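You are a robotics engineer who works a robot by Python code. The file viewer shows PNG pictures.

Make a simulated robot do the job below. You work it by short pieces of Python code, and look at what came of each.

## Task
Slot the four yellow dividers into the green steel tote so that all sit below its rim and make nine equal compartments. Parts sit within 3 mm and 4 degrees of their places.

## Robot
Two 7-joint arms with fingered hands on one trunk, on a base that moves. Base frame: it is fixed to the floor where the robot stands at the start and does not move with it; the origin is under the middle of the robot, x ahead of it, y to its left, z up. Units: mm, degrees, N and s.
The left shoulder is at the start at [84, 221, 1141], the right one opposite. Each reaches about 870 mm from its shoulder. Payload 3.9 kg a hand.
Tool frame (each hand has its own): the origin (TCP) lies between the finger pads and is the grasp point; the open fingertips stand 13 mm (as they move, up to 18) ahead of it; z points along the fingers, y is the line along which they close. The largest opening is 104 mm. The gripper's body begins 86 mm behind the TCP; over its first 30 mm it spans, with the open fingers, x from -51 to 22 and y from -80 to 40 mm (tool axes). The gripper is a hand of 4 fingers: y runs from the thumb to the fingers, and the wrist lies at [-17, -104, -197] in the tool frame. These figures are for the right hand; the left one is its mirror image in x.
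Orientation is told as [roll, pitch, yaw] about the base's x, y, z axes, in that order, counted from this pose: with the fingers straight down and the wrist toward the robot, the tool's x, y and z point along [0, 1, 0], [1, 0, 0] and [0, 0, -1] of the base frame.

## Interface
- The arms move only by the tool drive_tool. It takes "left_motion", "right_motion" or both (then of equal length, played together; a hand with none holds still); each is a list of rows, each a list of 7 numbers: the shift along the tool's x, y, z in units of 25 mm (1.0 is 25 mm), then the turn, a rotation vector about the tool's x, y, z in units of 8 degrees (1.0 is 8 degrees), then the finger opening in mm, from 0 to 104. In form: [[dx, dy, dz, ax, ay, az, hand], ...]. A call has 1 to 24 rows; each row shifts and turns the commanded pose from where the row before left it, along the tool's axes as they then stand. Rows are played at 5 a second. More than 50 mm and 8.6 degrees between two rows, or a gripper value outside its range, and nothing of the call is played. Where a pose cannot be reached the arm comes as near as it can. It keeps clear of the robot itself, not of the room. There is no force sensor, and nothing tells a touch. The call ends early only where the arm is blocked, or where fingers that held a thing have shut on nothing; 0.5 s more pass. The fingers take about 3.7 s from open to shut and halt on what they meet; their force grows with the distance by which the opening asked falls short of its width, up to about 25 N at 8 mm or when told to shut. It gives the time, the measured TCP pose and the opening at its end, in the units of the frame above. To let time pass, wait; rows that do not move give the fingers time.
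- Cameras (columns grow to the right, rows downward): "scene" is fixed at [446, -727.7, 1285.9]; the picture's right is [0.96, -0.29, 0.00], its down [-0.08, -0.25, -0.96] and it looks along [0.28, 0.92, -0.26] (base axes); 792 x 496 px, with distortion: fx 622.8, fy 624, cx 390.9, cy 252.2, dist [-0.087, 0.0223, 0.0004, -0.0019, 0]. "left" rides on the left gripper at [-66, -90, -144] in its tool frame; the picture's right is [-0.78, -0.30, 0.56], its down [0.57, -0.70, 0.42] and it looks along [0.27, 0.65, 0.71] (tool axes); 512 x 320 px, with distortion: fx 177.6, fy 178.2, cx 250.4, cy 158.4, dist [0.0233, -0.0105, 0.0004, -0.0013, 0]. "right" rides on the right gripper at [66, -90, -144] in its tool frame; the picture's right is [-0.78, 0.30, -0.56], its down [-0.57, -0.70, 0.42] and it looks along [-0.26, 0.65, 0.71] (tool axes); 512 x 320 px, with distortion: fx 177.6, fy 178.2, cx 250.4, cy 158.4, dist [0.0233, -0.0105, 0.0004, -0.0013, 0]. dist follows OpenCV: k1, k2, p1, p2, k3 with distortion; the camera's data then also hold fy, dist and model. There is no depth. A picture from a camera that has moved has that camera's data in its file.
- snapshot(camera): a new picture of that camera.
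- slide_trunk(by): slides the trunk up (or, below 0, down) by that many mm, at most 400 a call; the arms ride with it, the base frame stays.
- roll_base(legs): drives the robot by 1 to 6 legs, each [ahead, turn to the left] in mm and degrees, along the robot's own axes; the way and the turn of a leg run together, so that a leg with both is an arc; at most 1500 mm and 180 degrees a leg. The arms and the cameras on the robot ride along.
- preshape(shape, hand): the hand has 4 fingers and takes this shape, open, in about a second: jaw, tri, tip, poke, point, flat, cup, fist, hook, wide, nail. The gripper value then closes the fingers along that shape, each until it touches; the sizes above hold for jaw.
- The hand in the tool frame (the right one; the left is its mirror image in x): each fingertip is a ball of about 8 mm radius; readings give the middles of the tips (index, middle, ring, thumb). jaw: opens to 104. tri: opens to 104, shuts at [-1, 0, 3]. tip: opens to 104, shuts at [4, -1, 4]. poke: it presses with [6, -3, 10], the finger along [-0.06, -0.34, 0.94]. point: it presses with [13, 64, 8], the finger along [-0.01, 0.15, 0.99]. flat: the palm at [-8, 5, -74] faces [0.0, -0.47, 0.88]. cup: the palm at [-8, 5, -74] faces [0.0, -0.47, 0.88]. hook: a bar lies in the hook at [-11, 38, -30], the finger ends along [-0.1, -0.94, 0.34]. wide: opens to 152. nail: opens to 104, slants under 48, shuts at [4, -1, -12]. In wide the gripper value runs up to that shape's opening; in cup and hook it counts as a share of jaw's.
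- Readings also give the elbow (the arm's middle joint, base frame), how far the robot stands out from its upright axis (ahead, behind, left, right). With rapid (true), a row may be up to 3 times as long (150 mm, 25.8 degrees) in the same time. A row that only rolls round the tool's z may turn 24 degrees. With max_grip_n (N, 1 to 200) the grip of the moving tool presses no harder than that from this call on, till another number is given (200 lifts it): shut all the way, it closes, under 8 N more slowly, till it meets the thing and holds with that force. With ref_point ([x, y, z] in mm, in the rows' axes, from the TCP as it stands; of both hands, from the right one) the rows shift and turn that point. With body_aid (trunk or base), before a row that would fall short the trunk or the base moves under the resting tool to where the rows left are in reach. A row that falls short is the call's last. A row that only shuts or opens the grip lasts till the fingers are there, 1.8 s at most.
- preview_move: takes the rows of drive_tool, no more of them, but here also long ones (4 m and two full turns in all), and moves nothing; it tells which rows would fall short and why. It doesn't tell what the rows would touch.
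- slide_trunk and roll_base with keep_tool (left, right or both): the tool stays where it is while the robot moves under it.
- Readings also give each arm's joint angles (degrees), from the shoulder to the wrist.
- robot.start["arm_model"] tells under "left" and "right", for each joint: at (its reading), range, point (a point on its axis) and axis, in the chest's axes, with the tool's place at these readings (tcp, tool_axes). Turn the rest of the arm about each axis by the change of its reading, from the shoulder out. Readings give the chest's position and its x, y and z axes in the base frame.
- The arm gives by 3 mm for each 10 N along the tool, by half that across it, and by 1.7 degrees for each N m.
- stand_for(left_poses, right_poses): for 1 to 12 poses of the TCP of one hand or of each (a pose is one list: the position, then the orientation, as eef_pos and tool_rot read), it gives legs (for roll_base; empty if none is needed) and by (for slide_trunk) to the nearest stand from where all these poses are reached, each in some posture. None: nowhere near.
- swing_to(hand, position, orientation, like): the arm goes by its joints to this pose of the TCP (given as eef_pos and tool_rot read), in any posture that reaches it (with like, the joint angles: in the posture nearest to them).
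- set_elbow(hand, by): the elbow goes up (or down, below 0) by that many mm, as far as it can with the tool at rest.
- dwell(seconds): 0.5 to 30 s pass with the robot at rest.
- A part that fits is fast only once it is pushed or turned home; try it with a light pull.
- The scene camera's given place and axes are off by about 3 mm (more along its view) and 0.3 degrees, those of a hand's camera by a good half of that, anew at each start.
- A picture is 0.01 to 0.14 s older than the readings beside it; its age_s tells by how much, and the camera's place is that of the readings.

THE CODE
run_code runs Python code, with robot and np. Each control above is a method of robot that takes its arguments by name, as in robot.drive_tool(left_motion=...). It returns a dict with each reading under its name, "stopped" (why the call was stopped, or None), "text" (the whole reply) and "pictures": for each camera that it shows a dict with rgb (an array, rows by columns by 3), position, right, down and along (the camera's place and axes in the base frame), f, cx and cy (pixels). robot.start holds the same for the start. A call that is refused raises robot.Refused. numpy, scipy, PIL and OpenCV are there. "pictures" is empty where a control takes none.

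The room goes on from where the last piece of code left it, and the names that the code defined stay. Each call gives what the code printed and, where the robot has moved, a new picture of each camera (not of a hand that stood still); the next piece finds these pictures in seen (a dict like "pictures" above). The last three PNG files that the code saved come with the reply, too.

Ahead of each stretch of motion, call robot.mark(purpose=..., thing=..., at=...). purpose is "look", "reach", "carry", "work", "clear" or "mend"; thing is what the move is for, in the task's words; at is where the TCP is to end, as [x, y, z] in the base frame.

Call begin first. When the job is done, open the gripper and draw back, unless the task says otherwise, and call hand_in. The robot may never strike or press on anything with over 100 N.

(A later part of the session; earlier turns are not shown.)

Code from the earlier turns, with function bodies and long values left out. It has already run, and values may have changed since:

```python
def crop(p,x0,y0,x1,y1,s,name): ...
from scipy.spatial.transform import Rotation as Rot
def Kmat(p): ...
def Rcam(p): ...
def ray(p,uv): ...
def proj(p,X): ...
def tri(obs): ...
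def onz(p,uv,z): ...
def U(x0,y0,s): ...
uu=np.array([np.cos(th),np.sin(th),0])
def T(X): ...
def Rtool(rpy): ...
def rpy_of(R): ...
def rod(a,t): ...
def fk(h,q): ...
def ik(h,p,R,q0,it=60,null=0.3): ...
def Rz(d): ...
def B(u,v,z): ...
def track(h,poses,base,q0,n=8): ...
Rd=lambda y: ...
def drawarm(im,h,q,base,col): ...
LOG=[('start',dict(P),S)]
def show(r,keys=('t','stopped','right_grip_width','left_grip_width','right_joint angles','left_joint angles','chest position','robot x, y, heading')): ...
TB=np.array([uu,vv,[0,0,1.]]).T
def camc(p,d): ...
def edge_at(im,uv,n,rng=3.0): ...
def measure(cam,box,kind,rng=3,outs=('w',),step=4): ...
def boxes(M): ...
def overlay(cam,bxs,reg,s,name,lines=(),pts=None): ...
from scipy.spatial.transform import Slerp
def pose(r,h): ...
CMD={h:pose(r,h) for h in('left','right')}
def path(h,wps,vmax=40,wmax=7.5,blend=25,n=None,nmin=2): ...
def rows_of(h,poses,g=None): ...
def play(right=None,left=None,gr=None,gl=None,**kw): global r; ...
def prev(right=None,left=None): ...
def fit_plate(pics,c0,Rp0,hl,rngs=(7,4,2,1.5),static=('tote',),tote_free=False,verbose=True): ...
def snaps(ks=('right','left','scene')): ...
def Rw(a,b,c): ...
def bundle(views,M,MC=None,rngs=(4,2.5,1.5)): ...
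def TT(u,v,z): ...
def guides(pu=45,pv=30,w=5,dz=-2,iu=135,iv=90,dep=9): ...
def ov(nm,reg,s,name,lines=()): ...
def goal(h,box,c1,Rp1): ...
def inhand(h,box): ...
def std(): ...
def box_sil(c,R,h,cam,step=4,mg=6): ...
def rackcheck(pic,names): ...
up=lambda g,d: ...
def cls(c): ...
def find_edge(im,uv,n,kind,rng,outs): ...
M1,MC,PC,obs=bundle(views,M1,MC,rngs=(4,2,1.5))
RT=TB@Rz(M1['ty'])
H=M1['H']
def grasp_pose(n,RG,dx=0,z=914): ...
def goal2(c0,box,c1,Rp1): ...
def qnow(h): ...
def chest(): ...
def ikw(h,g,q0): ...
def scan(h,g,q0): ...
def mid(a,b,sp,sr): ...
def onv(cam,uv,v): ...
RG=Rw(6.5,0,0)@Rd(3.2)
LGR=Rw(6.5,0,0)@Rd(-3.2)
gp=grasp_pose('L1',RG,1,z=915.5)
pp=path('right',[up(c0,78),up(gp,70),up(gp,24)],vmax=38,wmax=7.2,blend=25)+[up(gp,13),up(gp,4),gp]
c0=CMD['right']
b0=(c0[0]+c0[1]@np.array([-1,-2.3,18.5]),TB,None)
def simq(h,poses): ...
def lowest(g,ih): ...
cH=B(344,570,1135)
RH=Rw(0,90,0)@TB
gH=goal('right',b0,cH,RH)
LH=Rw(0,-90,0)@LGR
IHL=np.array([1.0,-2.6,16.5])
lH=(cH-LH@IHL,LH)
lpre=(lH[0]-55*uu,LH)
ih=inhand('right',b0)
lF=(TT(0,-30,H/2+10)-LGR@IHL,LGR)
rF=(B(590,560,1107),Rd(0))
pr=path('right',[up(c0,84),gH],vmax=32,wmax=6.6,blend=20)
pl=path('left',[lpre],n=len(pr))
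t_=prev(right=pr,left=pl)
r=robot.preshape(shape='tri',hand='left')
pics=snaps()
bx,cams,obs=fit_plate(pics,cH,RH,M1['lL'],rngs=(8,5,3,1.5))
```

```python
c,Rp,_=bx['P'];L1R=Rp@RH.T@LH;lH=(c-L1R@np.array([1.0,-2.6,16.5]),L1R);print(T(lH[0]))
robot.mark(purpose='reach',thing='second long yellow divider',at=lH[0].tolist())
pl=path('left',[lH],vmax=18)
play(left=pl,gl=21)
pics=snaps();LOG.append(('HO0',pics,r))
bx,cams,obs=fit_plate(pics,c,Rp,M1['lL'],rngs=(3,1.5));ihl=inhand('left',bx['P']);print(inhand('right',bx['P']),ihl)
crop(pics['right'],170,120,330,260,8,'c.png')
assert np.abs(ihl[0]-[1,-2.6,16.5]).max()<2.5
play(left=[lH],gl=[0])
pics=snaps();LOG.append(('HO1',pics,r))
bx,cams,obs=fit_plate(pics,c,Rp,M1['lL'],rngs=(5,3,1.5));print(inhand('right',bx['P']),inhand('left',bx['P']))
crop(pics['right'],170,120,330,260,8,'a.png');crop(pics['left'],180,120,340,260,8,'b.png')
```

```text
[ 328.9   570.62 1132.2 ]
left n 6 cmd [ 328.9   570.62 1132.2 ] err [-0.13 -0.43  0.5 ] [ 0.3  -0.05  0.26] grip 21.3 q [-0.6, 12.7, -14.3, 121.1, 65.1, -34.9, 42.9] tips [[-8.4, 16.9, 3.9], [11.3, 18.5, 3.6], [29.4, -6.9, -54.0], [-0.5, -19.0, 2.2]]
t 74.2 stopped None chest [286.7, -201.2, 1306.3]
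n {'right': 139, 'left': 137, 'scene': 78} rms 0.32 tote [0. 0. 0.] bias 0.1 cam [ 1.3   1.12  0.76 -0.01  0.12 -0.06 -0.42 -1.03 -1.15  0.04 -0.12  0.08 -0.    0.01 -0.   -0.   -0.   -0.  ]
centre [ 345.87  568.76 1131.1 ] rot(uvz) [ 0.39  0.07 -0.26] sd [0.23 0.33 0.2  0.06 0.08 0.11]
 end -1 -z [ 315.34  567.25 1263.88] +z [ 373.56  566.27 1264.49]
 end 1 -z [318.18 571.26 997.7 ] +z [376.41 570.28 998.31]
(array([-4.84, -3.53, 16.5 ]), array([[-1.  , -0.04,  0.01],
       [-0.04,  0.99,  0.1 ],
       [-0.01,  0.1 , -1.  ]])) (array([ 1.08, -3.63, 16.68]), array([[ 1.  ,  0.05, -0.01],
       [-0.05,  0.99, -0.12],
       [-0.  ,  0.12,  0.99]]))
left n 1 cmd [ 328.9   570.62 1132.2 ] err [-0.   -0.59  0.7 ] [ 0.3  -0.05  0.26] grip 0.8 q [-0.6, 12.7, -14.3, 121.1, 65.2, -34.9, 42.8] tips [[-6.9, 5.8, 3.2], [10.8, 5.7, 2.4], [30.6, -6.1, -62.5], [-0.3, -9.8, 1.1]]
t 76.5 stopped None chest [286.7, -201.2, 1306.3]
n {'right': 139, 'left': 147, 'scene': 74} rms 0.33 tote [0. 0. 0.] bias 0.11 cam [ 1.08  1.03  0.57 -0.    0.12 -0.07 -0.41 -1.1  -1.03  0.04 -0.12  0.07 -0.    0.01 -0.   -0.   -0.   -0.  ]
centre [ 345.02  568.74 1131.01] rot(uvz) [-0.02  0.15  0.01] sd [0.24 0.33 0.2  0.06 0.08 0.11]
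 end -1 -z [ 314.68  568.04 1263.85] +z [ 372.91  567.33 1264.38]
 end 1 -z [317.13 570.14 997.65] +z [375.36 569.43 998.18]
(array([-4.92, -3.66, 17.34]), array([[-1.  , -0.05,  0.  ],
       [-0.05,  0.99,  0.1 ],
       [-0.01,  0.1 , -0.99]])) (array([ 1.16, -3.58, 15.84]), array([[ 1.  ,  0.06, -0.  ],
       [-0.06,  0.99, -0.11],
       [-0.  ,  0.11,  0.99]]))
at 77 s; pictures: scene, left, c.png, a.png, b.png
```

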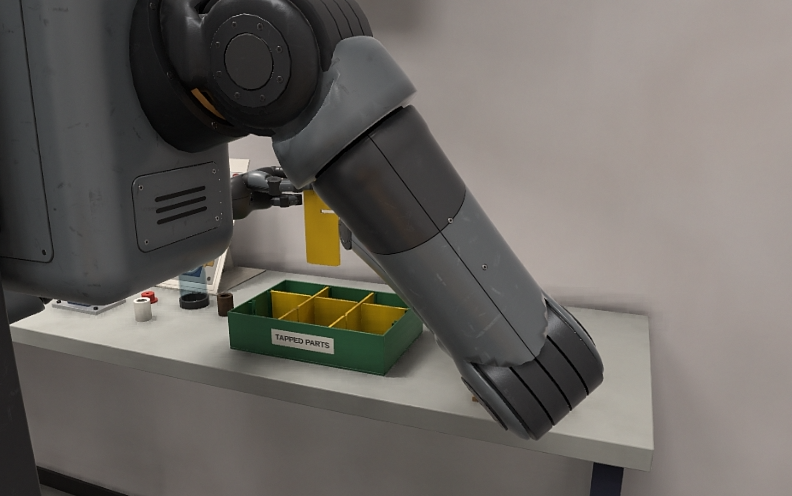

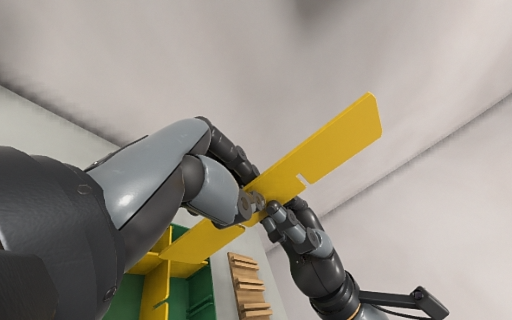

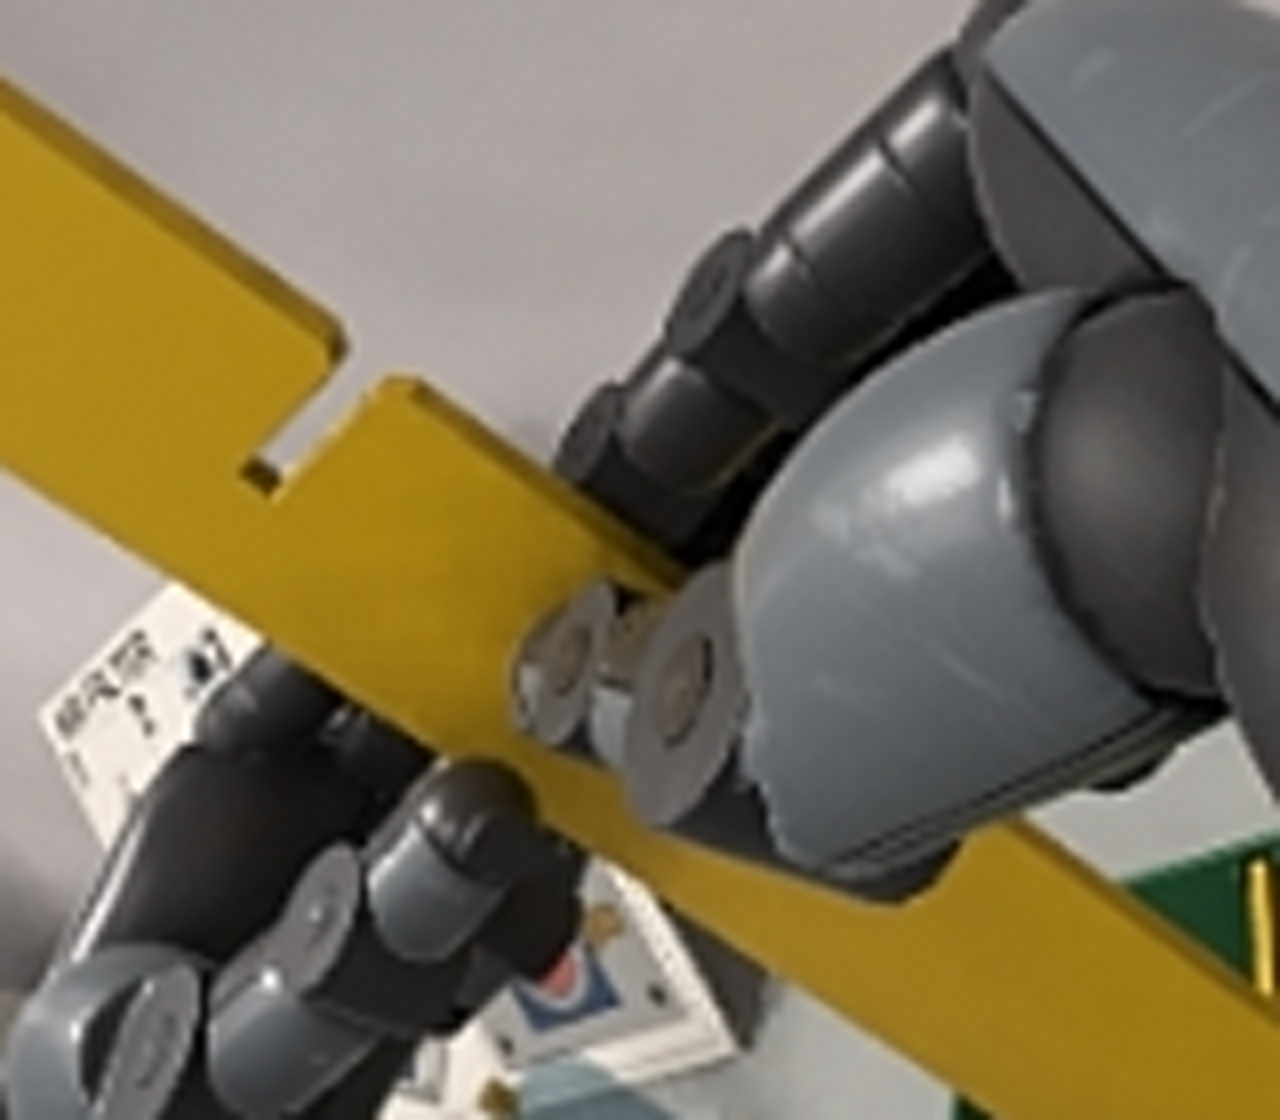

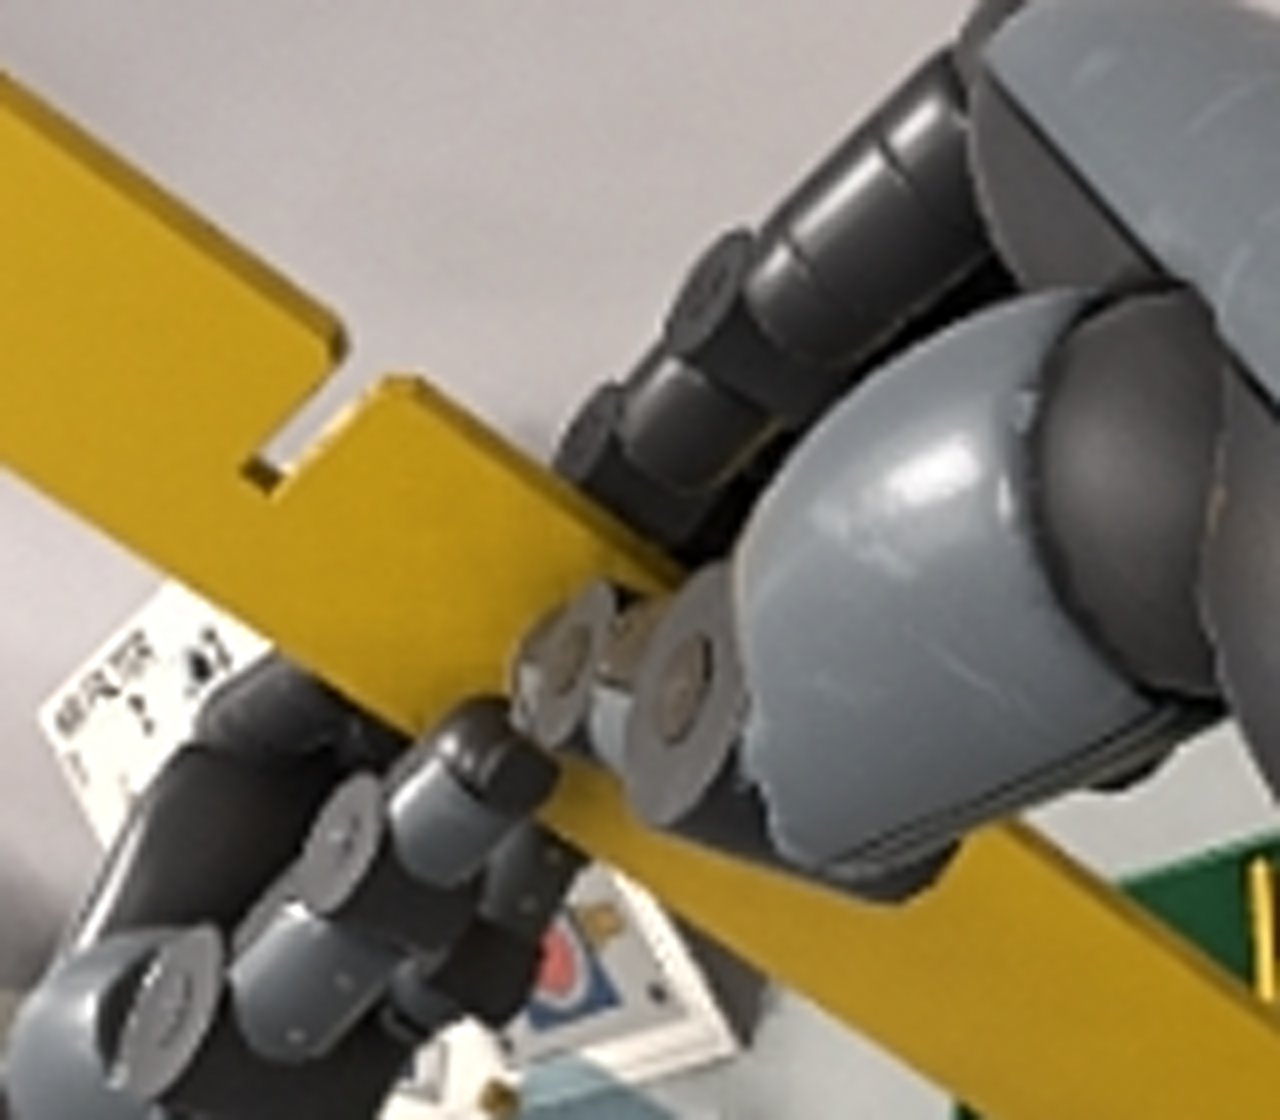

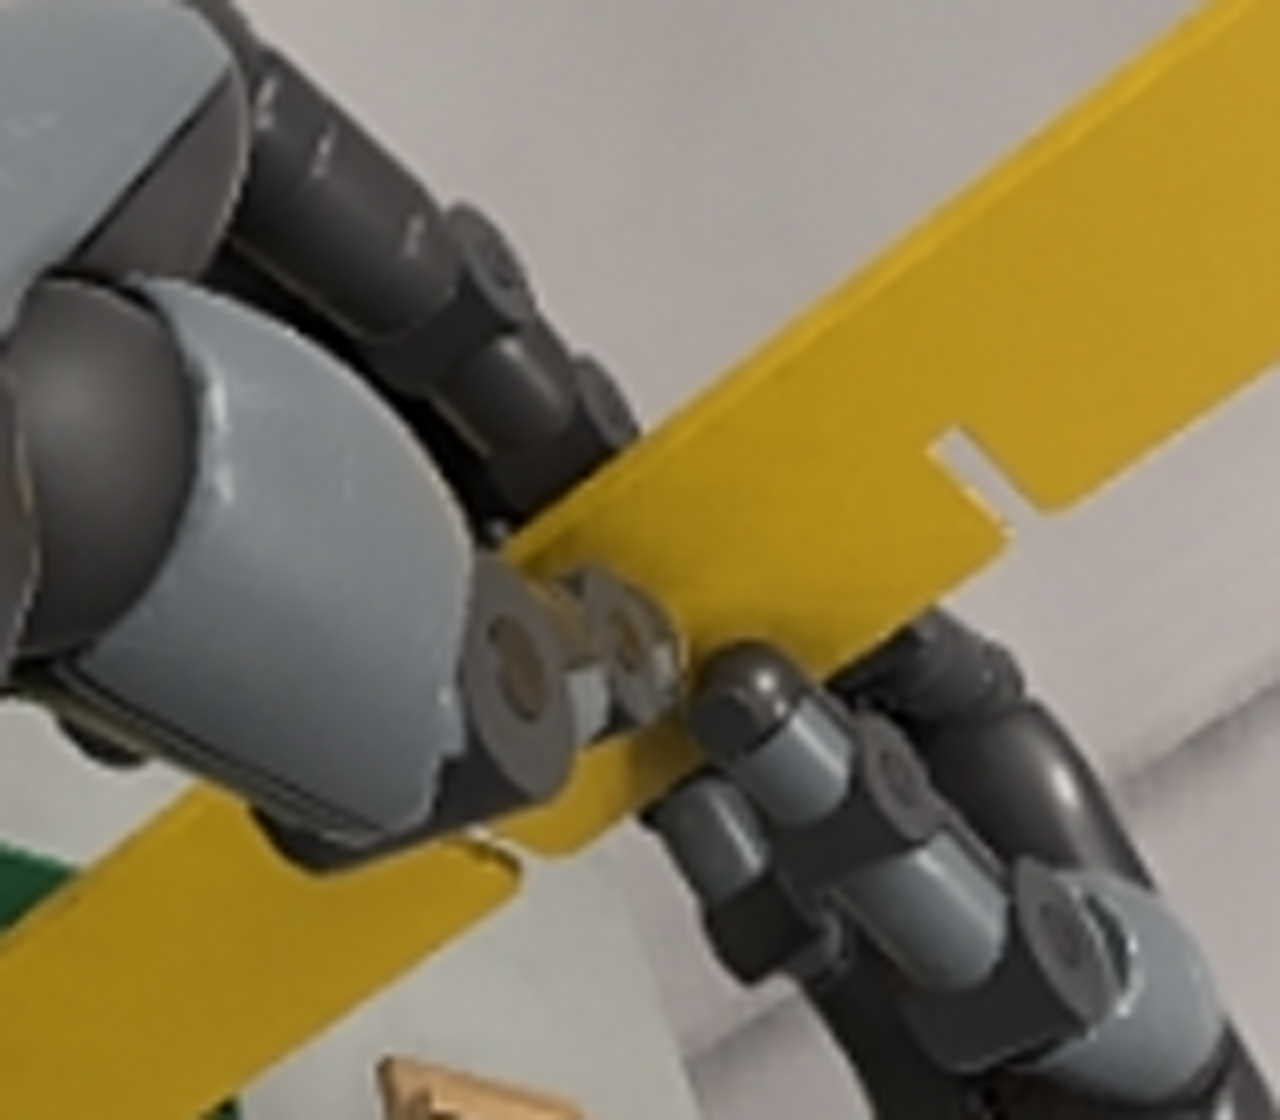

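```python
ihl=inhand('left',bx['P']);c,Rp,_=bx['P']
RB=RT@Rot.from_euler('y',180,degrees=True).as_matrix();cg=TT(0,-30,H/2+9)
n=20
v=np.r_[0,0,.3,.65,np.ones(11),.8,.55,.25,0,0];f=np.cumsum(v)/v.sum()
sl=Slerp([0,1],Rot.from_matrix([Rp,RB]));pl=[]
marg=np.interp(np.arange(n),[0,1,8,15,17,18,19],[c[2]-M1['tz']-133.4]*2+[36,26,20,13,9])
for i in range(n):
    Ri=sl(min(1,f[i])).as_matrix();ci=c+(cg-c)*f[i]
    ci[2]=min(c[2],M1['tz']+marg[i]+abs(Ri[2,0])*133.1+abs(Ri[2,2])*H/2)
    pl.append(goal('left',bx['P'],ci,Ri))
g0=CMD['right'];rF=(B(590,560,1107),Rd(0))
fp=np.r_[.05,.15,.29,.44,.58,.70,.80,.87,.92,.955,.98,.995,np.ones(8)];fr=np.cumsum(np.r_[0,0,.4,.8,np.ones(10),.7,.35,0,0,0,0]);fr/=fr[-1]
pr=[]
for i in range(n):
    p_,R_=mid(g0,rF,fr[i],min(1,fr[i]));p_=p_+uu*((g0[0]+(rF[0]-g0[0])*fp[i]-p_)@uu);pr.append((p_,R_))
for a_,b_ in zip(pl,pr):
    cc=a_[0]+a_[1]@ihl[0];RR=a_[1]@ihl[1]
    pts=[b_[0]+b_[1]@np.array(x) for x in([0,0,12],[25,30,-20],[-50,30,-30],[25,0,-100],[-50,0,-100],[66,-90,-144])]
    d=min(np.linalg.norm(np.maximum(np.abs(RR.T@(x-cc))-[133,2,29],0)) for x in pts)
    print(T(cc).round(),lowest(a_,ihl),T(b_[0]).round(),round(d))
t_=prev(right=pr,left=pl);assert 'every row is in reach' in t_['text']
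assert max(np.linalg.norm(x[3:6]) for x in rows_of('left',pl)+rows_of('right',pr))<1.07
robot.mark(purpose='clear',thing='second long yellow divider',at=rF[0].tolist())
play(right=[g0],gr=[24])
assert r['right_grip_width']>17
robot.mark(purpose='carry',thing='second long yellow divider',at=up(pl[-1],-71)[0].tolist())
play(right=pr,left=pl,gr=[24,24]+[104]*18)
pics=snaps();LOG.append(('overB',pics,r))
bx,cams,obs=fit_plate(pics,cg,RB,M1['lL'],rngs=(7,4,2,1.5));print('goal',T(cg));print(inhand('left',bx['P']))
ov('right',(0,0,212,260),5,'a.png',guides());ov('left',(130,50,512,320),4,'b.png',guides());ov('scene',(215,235,435,390),6,'c.png',guides())
```

```text
[ 345.  569. 1131.] [317. 570. 998.] [ 374.  570. 1136.] 1
[ 345.  569. 1131.] [317. 570. 998.] [ 397.  570. 1136.] 11
[ 345.  569. 1126.] [371. 569. 992.] [ 429.  570. 1135.] 42
[ 345.  568. 1122.] [360. 569. 987.] [ 463.  569. 1133.] 75
[ 345.  567. 1118.] [344. 568. 982.] [ 495.  568. 1131.] 104
[ 345.  567. 1111.] [328. 567. 976.] [ 522.  567. 1129.] 124
[ 345.  566. 1103.] [313. 567. 971.] [ 545.  567. 1126.] 134
[ 344.  565. 1093.] [297. 566. 965.] [ 560.  566. 1124.] 129
[ 344.  564. 1081.] [283. 565. 960.] [ 572.  565. 1121.] 122
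[ 344.  564. 1072.] [269. 564. 958.] [ 580.  564. 1119.] 117
[ 344.  563. 1061.] [256. 563. 957.] [ 585.  563. 1117.] 113
[ 344.  562. 1049.] [244. 562. 956.] [ 589.  563. 1114.] 112
[ 344.  561. 1035.] [234. 562. 954.] [ 590.  562. 1112.] 116
[ 344.  561. 1020.] [225. 561. 953.] [ 590.  561. 1109.] 119
[ 344.  560. 1004.] [218. 560. 951.] [ 590.  560. 1108.] 124
[343. 559. 991.] [214. 559. 950.] [ 590.  560. 1107.] 133
[343. 559. 980.] [211. 559. 947.] [ 590.  560. 1107.] 141
[343. 559. 973.] [476. 559. 944.] [ 590.  560. 1107.] 147
[343. 559. 966.] [476. 559. 937.] [ 590.  560. 1107.] 151
[343. 559. 962.] [476. 559. 933.] [ 590.  560. 1107.] 154
every row is in reach
left fingertips at the last pose, as now bent (base frame): [[627.0, 226.0, 976.0], [613.0, 237.0, 976.0], [586.0, 236.0, 1040.0], [612.0, 219.0, 975.0]]
right fingertips at the last pose, as now bent (base frame): [[808.0, 82.0, 1103.0], [822.0, 71.0, 1104.0], [831.0, 52.0, 1171.0], [804.0, 67.0, 1105.0]]
right n 1 cmd [ 362.63  570.13 1136.13] err [ 0.01 -0.72 -0.33] [ 0.01  0.1  -0.09] grip 23.9 q [7.2, 39.0, -33.6, 120.0, 33.7, -8.0, 90.5] tips [[8.4, 20.3, 3.4], [-10.9, 20.1, 4.6], [-29.9, -7.4, -54.1], [0.5, -21.6, 2.8]]
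t 78.0 stopped None chest [286.8, -201.2, 1306.3]
right n 20 cmd [ 590.  560. 1107.] err [-1.05  0.69  1.  ] [-0.1  0.  -0.2] grip 97.2 q [22.7, 69.2, -24.0, 131.3, 45.3, -79.2, 55.3] tips [[11.5, 58.9, 3.1], [-10.7, 59.5, 4.1], [-30.4, -6.5, -53.4], [0.0, -60.0, 0.5]]
left n 20 cmd [344.7  560.26 977.99] err [-0.63 -0.42 -1.69] [ 0.1  -0.22  0.21] grip 0.6 q [22.8, 18.4, -49.8, 108.8, -6.3, -82.1, 56.2] tips [[-6.2, 5.6, 3.7], [10.8, 5.7, 2.4], [30.1, -4.2, -64.2], [-1.0, -9.2, 1.7]]
t 83.4 stopped None chest [287.0, -201.1, 1306.1]
n {'right': 75, 'left': 165, 'scene': 107} rms 0.32 tote [ 0.  0. -0.] bias 0.02 cam [ 1.08 -0.29 -0.07 -0.03 -0.01  0.02  1.14  0.3   1.27 -0.02 -0.03  0.02 -0.    0.   -0.   -0.   -0.    0.  ]
centre [345.79 560.17 959.22] rot(uvz) [-1.14  0.28  2.41] sd [0.12 0.15 0.12 0.2  0.07 0.08]
 end -1 -z [478.9  566.55 987.62] +z [478.64 565.38 929.4 ]
 end 1 -z [212.94 554.96 989.05] +z [212.68 553.8  930.82]
goal [343.39 558.57 961.86]
(array([-1.16, -2.15, 18.64]), array([[ 1.  ,  0.1 , -0.  ],
       [-0.1 ,  0.99, -0.13],
       [-0.01,  0.13,  0.99]]))
at 83 s; pictures: scene, right, left, a.png, b.png, c.png
```

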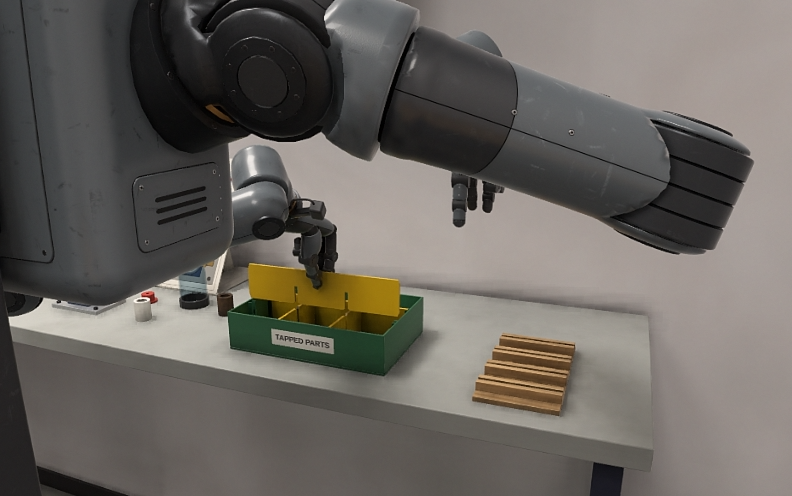

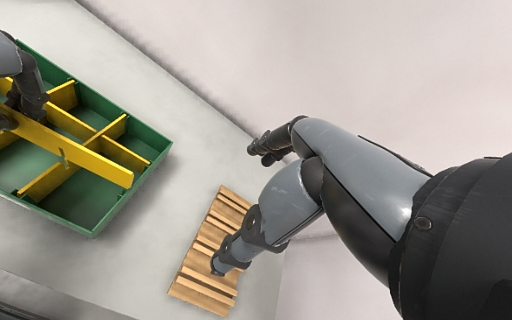

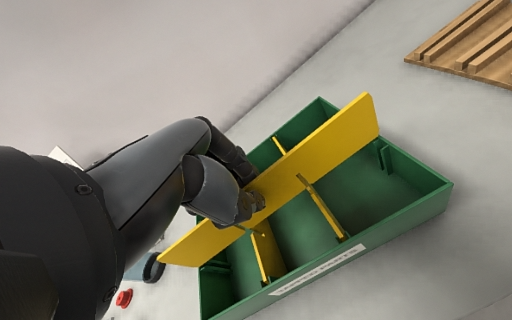

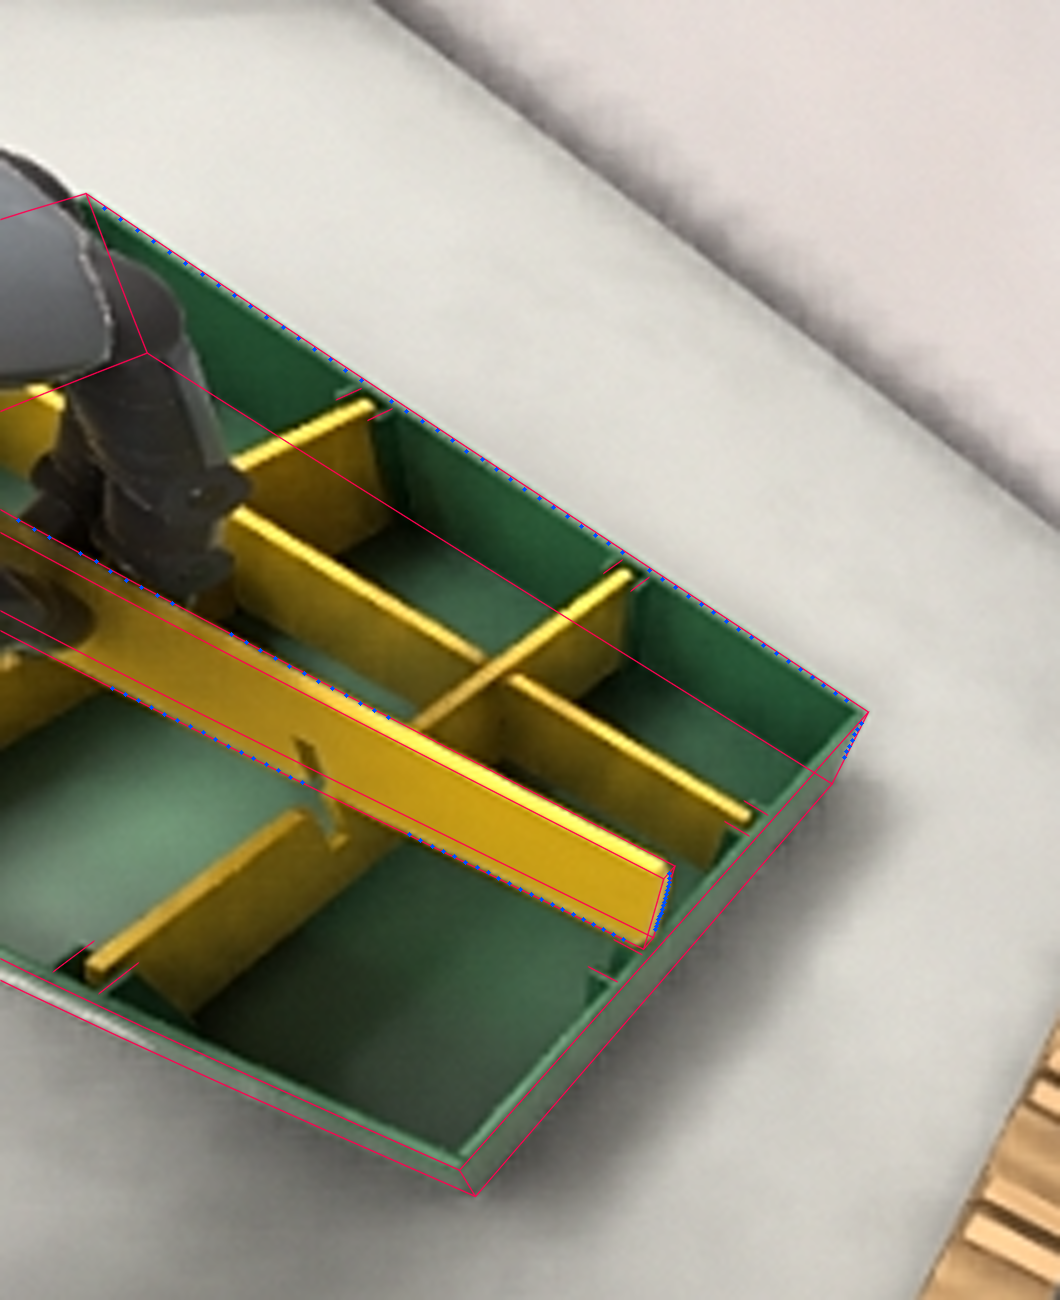

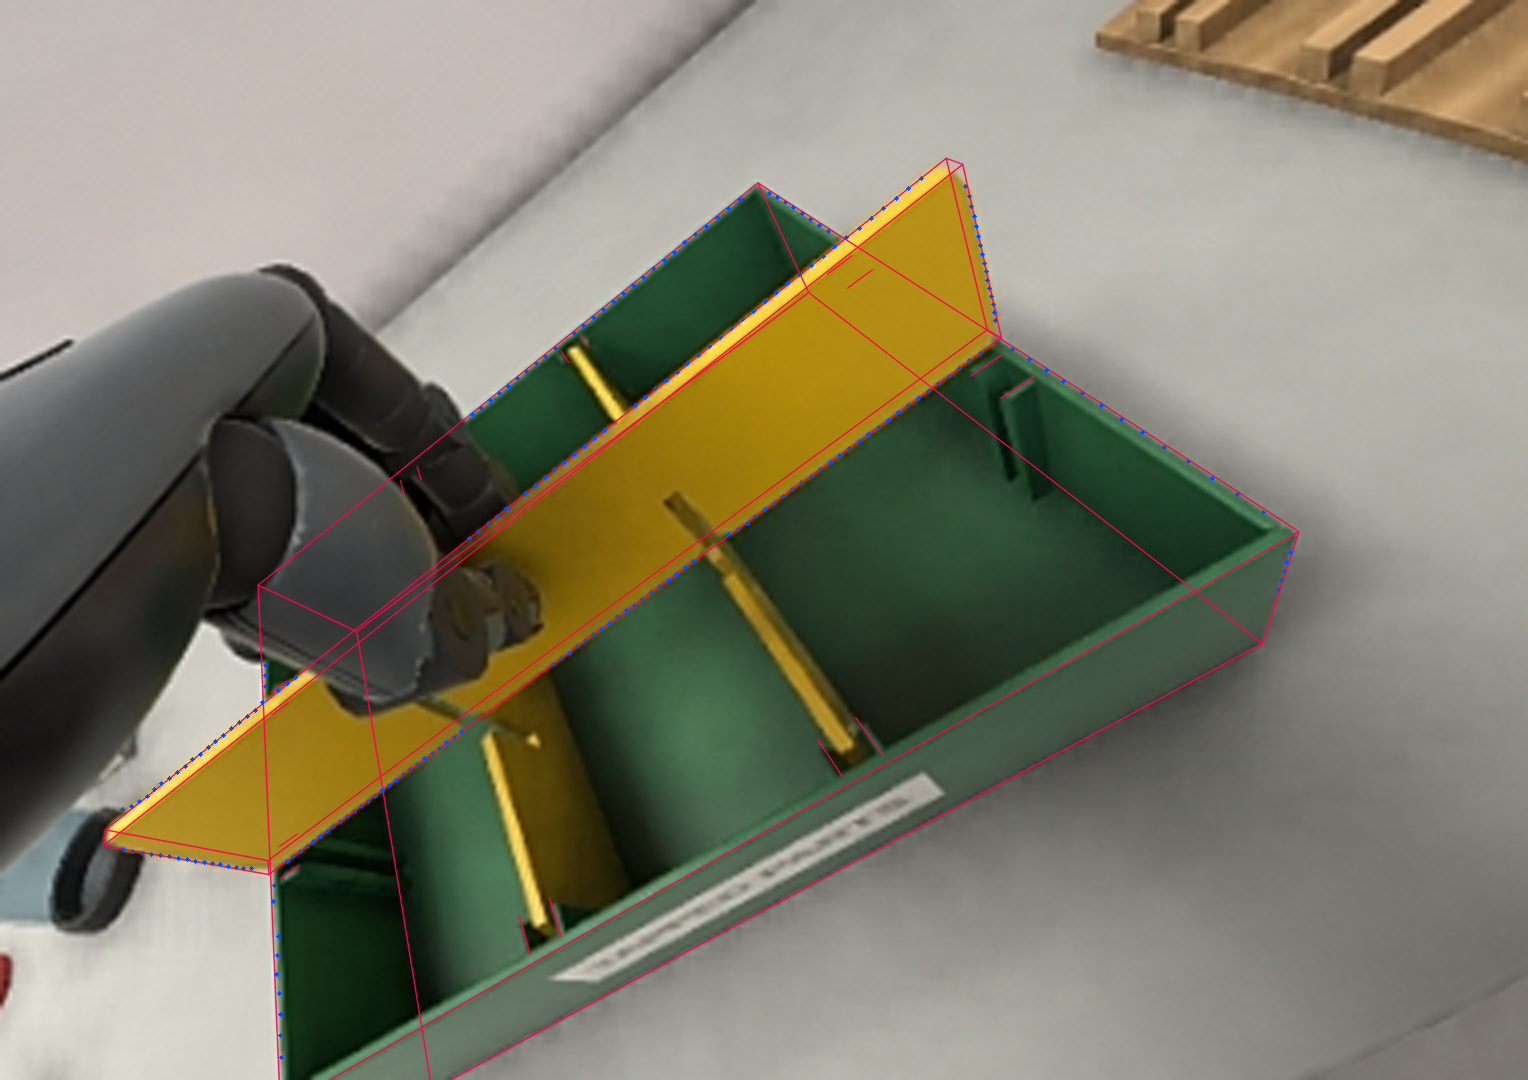

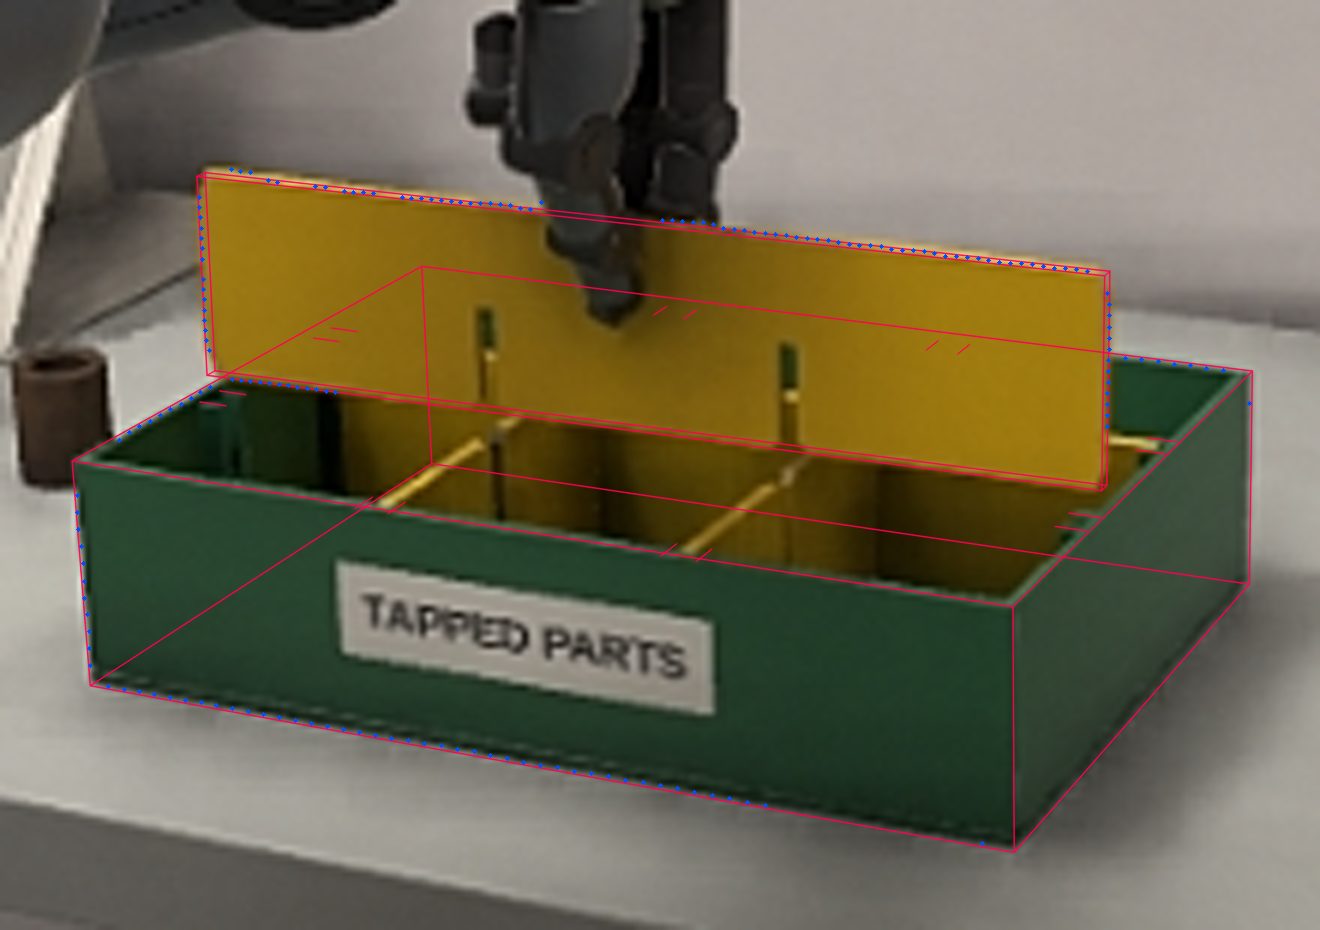

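```python
cg=TT(0,-29.8,H/2+1)
g=goal('left',bx['P'],cg,RB)
play(left=path('left',[g],n=3))
pics=snaps();LOG.append(('mouthB',pics,r))
bx,cams,obs=fit_plate(pics,cg,RB,M1['lL'],rngs=(3,2,1.5));print('goal',T(cg));print(inhand('left',bx['P']))
def stdB():
    crop(pics['right'],0,70,182,245,7,'a.png');crop(pics['left'],140,70,470,320,4,'b.png');crop(pics['scene'],215,235,435,390,6,'c.png')
stdB()
```

```text
left n 3 cmd [342.21 558.53 972.62] err [-1.05 -0.48 -0.02] [0.26 0.06 0.23] grip 0.6 q [21.6, 20.1, -50.2, 109.8, -6.5, -79.1, 55.0] tips [[-6.2, 5.6, 3.7], [10.8, 5.7, 2.4], [30.1, -4.2, -64.2], [-1.0, -9.2, 1.7]]
t 86.4 stopped None chest [286.7, -201.2, 1306.1]
n {'right': 89, 'left': 158, 'scene': 109} rms 0.35 tote [-0. -0. -0.] bias 0.09 cam [ 1.41 -0.27  0.05 -0.04 -0.02  0.01  1.43 -1.24  0.18  0.08 -0.05 -0.02 -0.   -0.   -0.    0.   -0.    0.  ]
centre [343.44 558.42 954.25] rot(uvz) [0.17 0.36 0.09] sd [0.13 0.15 0.13 0.2  0.07 0.07]
 end -1 -z [476.73 558.75 982.54] +z [476.37 558.92 924.31]
 end 1 -z [210.52 557.92 984.2 ] +z [210.15 558.09 925.97]
goal [343.39 558.77 953.86]
(array([-1.25, -2.44, 18.21]), array([[ 1.  ,  0.1 ,  0.01],
       [-0.1 ,  0.99, -0.13],
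       [-0.02,  0.13,  0.99]]))
at 86 s; pictures: scene, left, a.png, b.png, c.png
```

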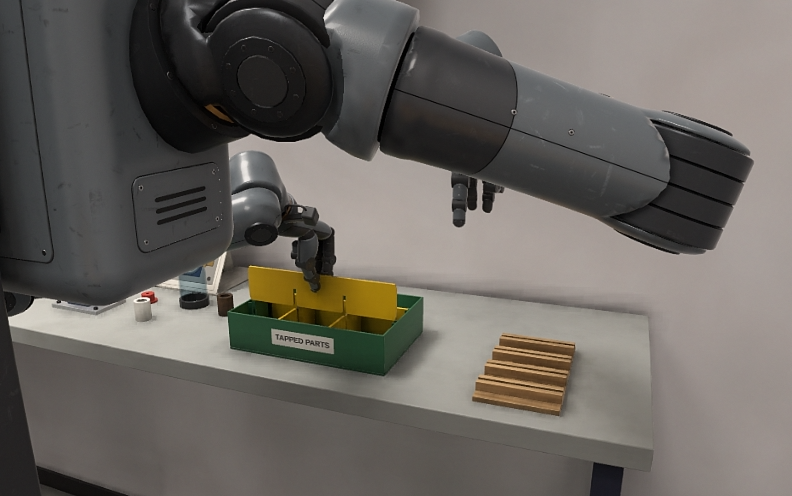

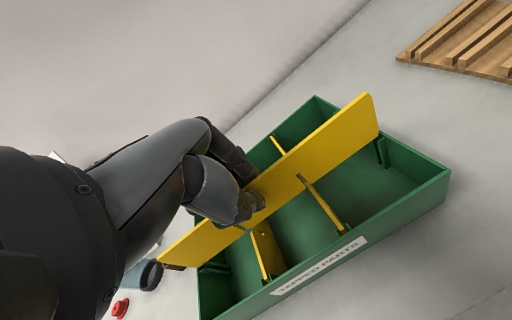

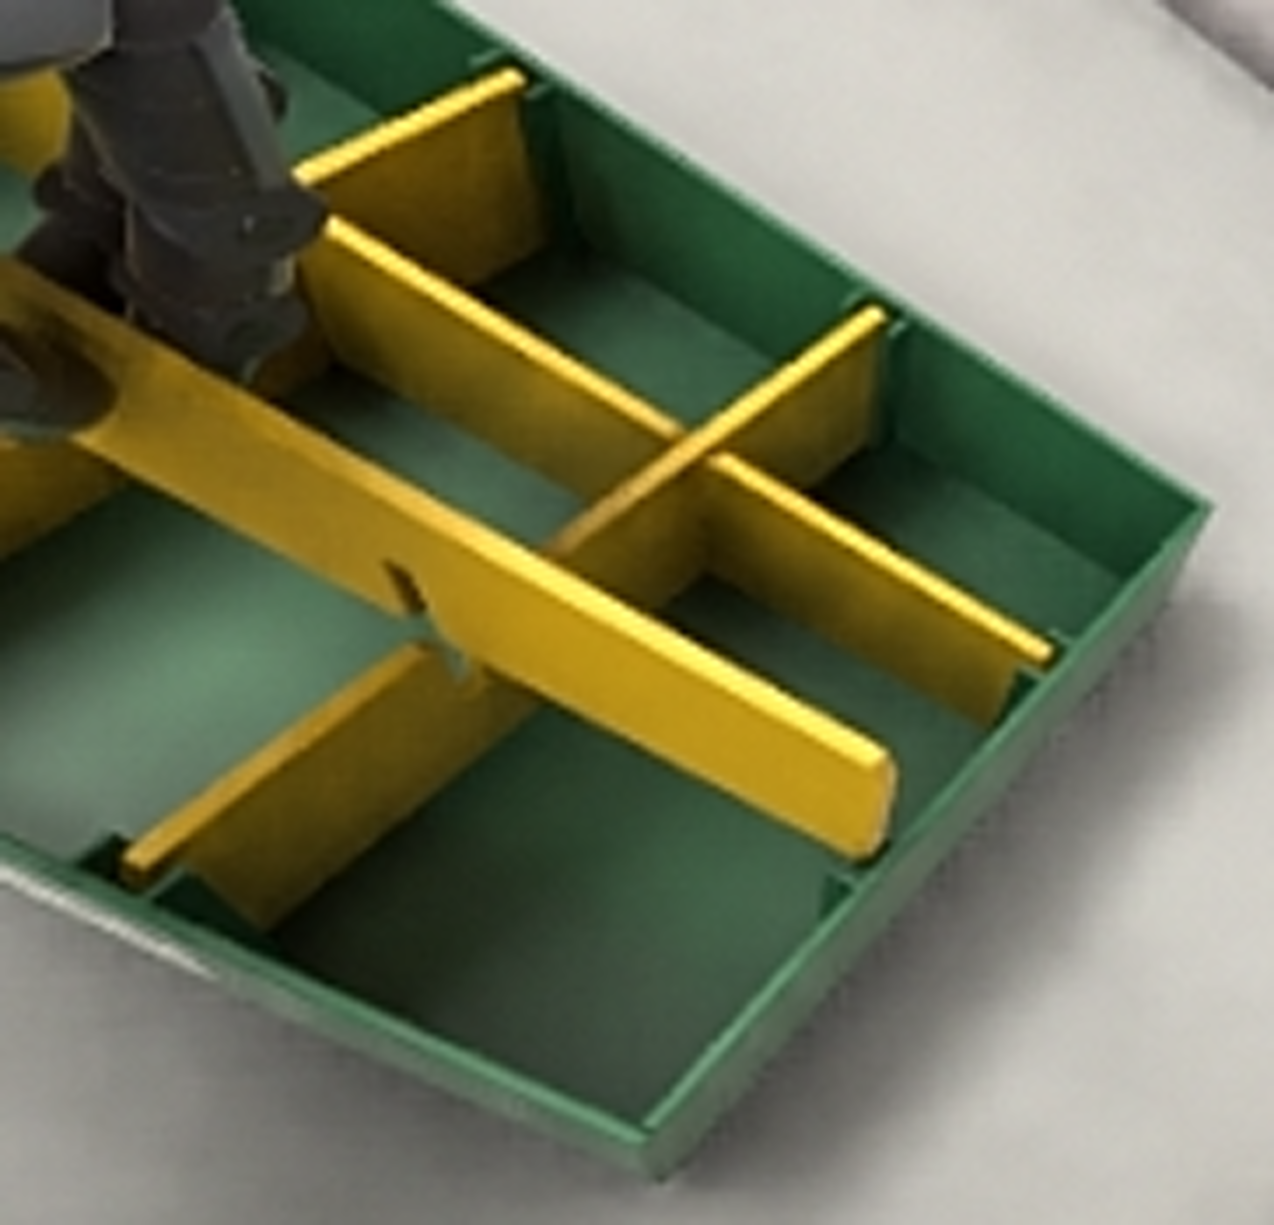

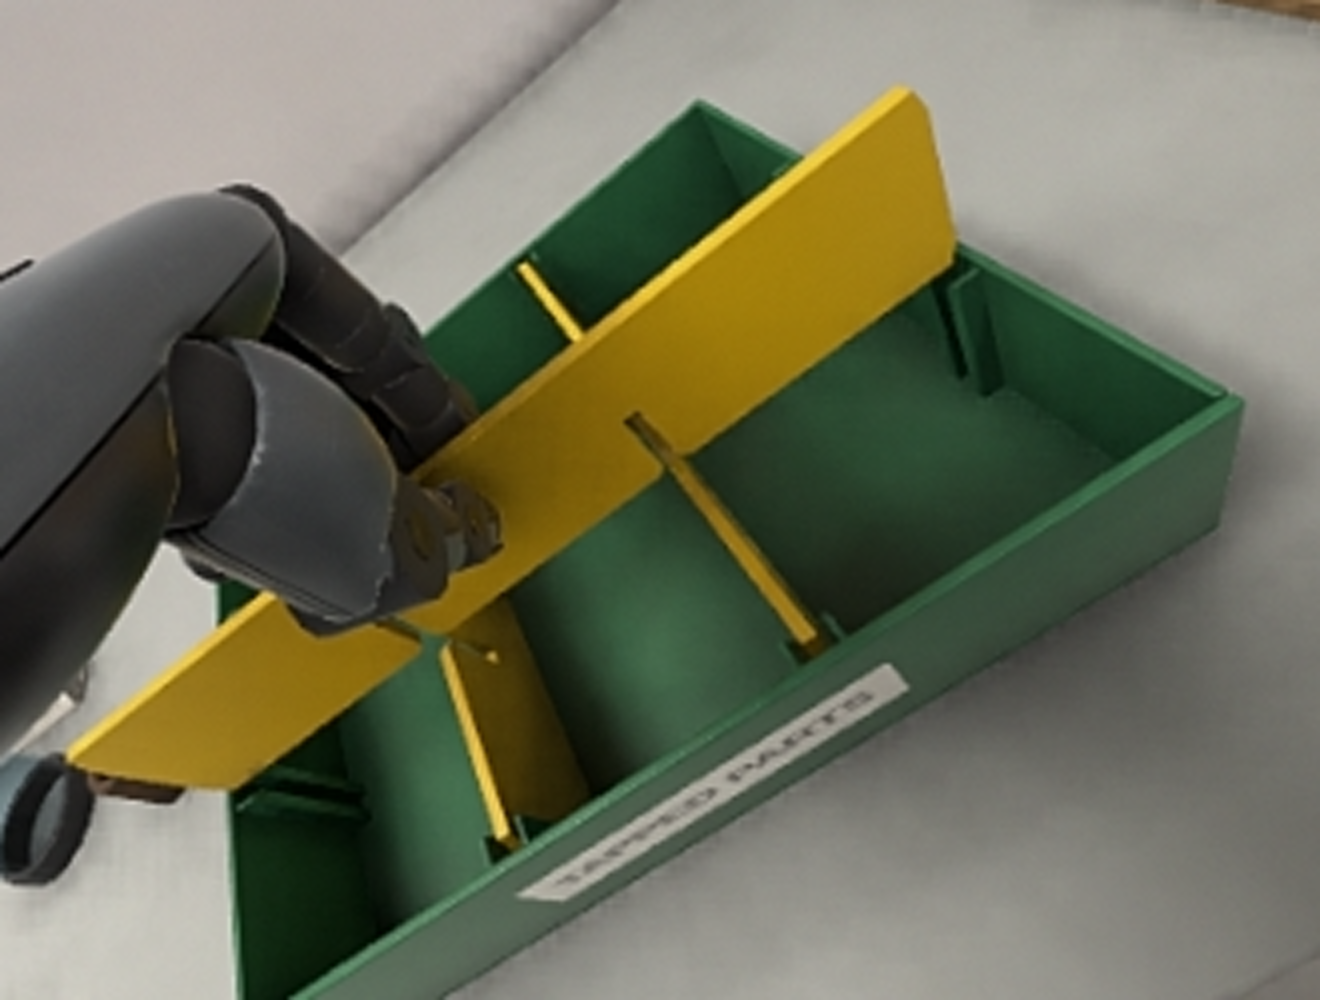

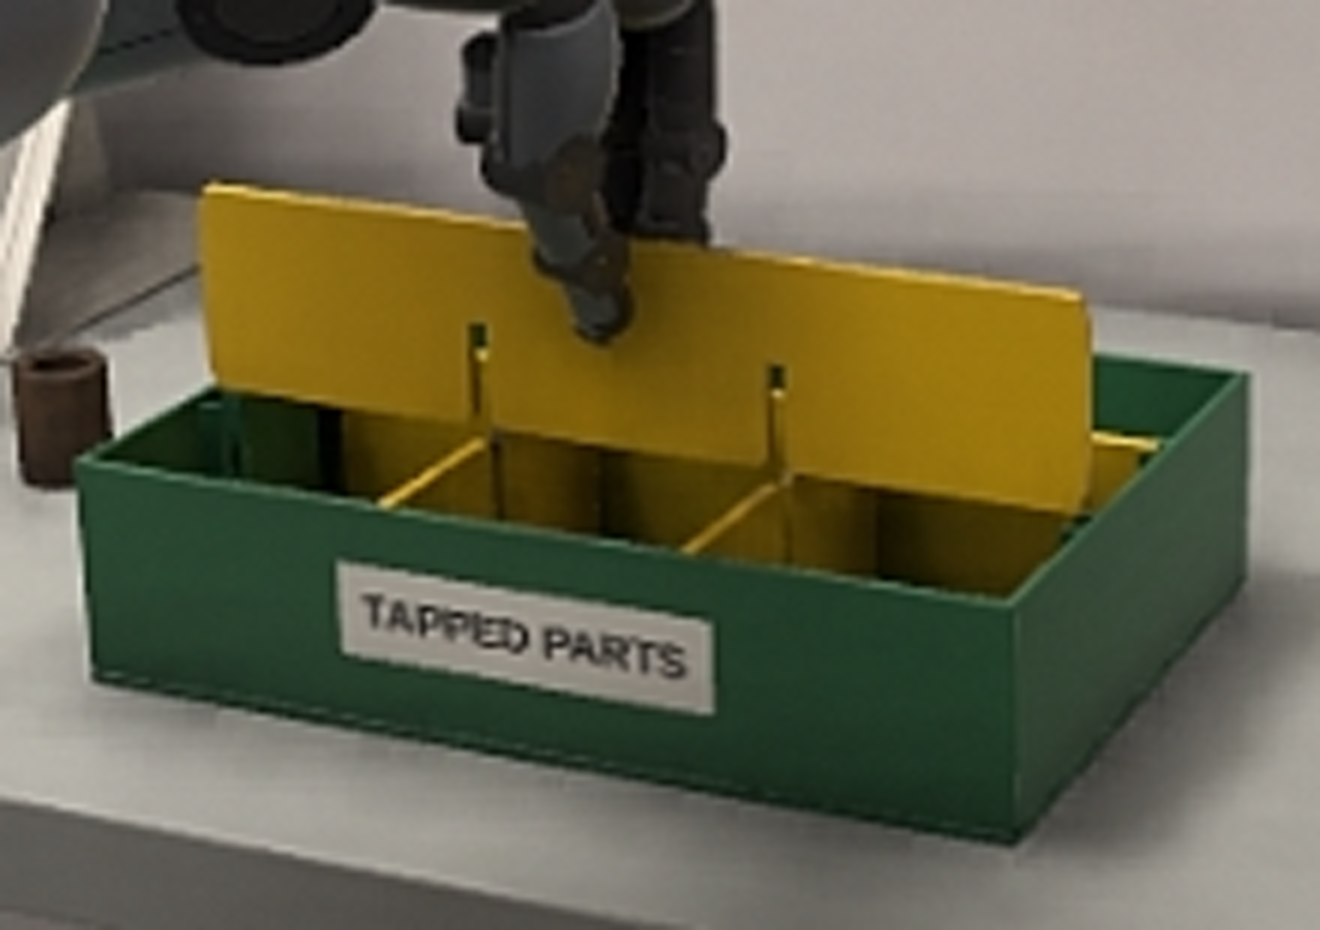

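```python
gs=[goal('left',bx['P'],TT(0,-29.9,H/2+z),RB) for z in (-1.5,-5.5,-11,-17)]
play(left=gs)
cg=TT(0,-29.9,H/2-17)
pics=snaps();LOG.append(('inB',pics,r))
bx,cams,obs=fit_plate(pics,cg,RB,M1['lL'],rngs=(3,2,1.5));print('goal',T(cg));print(inhand('left',bx['P']))
stdB()
```

```text
left n 4 cmd [342.04 558.84 954.22] err [ 0.05 -0.18 -0.92] [-0.31  0.09  0.16] grip 0.1 q [21.0, 20.7, -51.3, 107.7, -6.7, -76.4, 56.5] tips [[-6.2, 5.6, 3.7], [11.3, 5.3, 4.1], [30.1, -4.2, -64.2], [-0.5, -9.2, 1.7]]
t 89.6 stopped None chest [286.8, -201.1, 1306.3]
n {'right': 93, 'left': 119, 'scene': 91} rms 0.4 tote [ 0.  0. -0.] bias -0.04 cam [ 0.9  -0.26 -0.09 -0.03  0.01  0.03  0.97 -1.13  0.29 -0.07 -0.   -0.06 -0.    0.   -0.   -0.   -0.    0.  ]
centre [343.34 558.56 935.56] rot(uvz) [-0.46 -0.71 -0.25] sd [0.16 0.14 0.15 0.23 0.09 0.08]
 end -1 -z [476.08 558.43 966.31] +z [476.8  557.96 908.09]
 end 1 -z [209.88 559.15 963.03] +z [210.6  558.68 904.8 ]
goal [343.39 558.67 935.86]
(array([-1.21, -2.59, 18.49]), array([[ 1.  ,  0.09, -0.01],
       [-0.09,  0.99, -0.14],
       [-0.01,  0.14,  0.99]]))
at 90 s; pictures: scene, left, a.png, b.png, c.png
```

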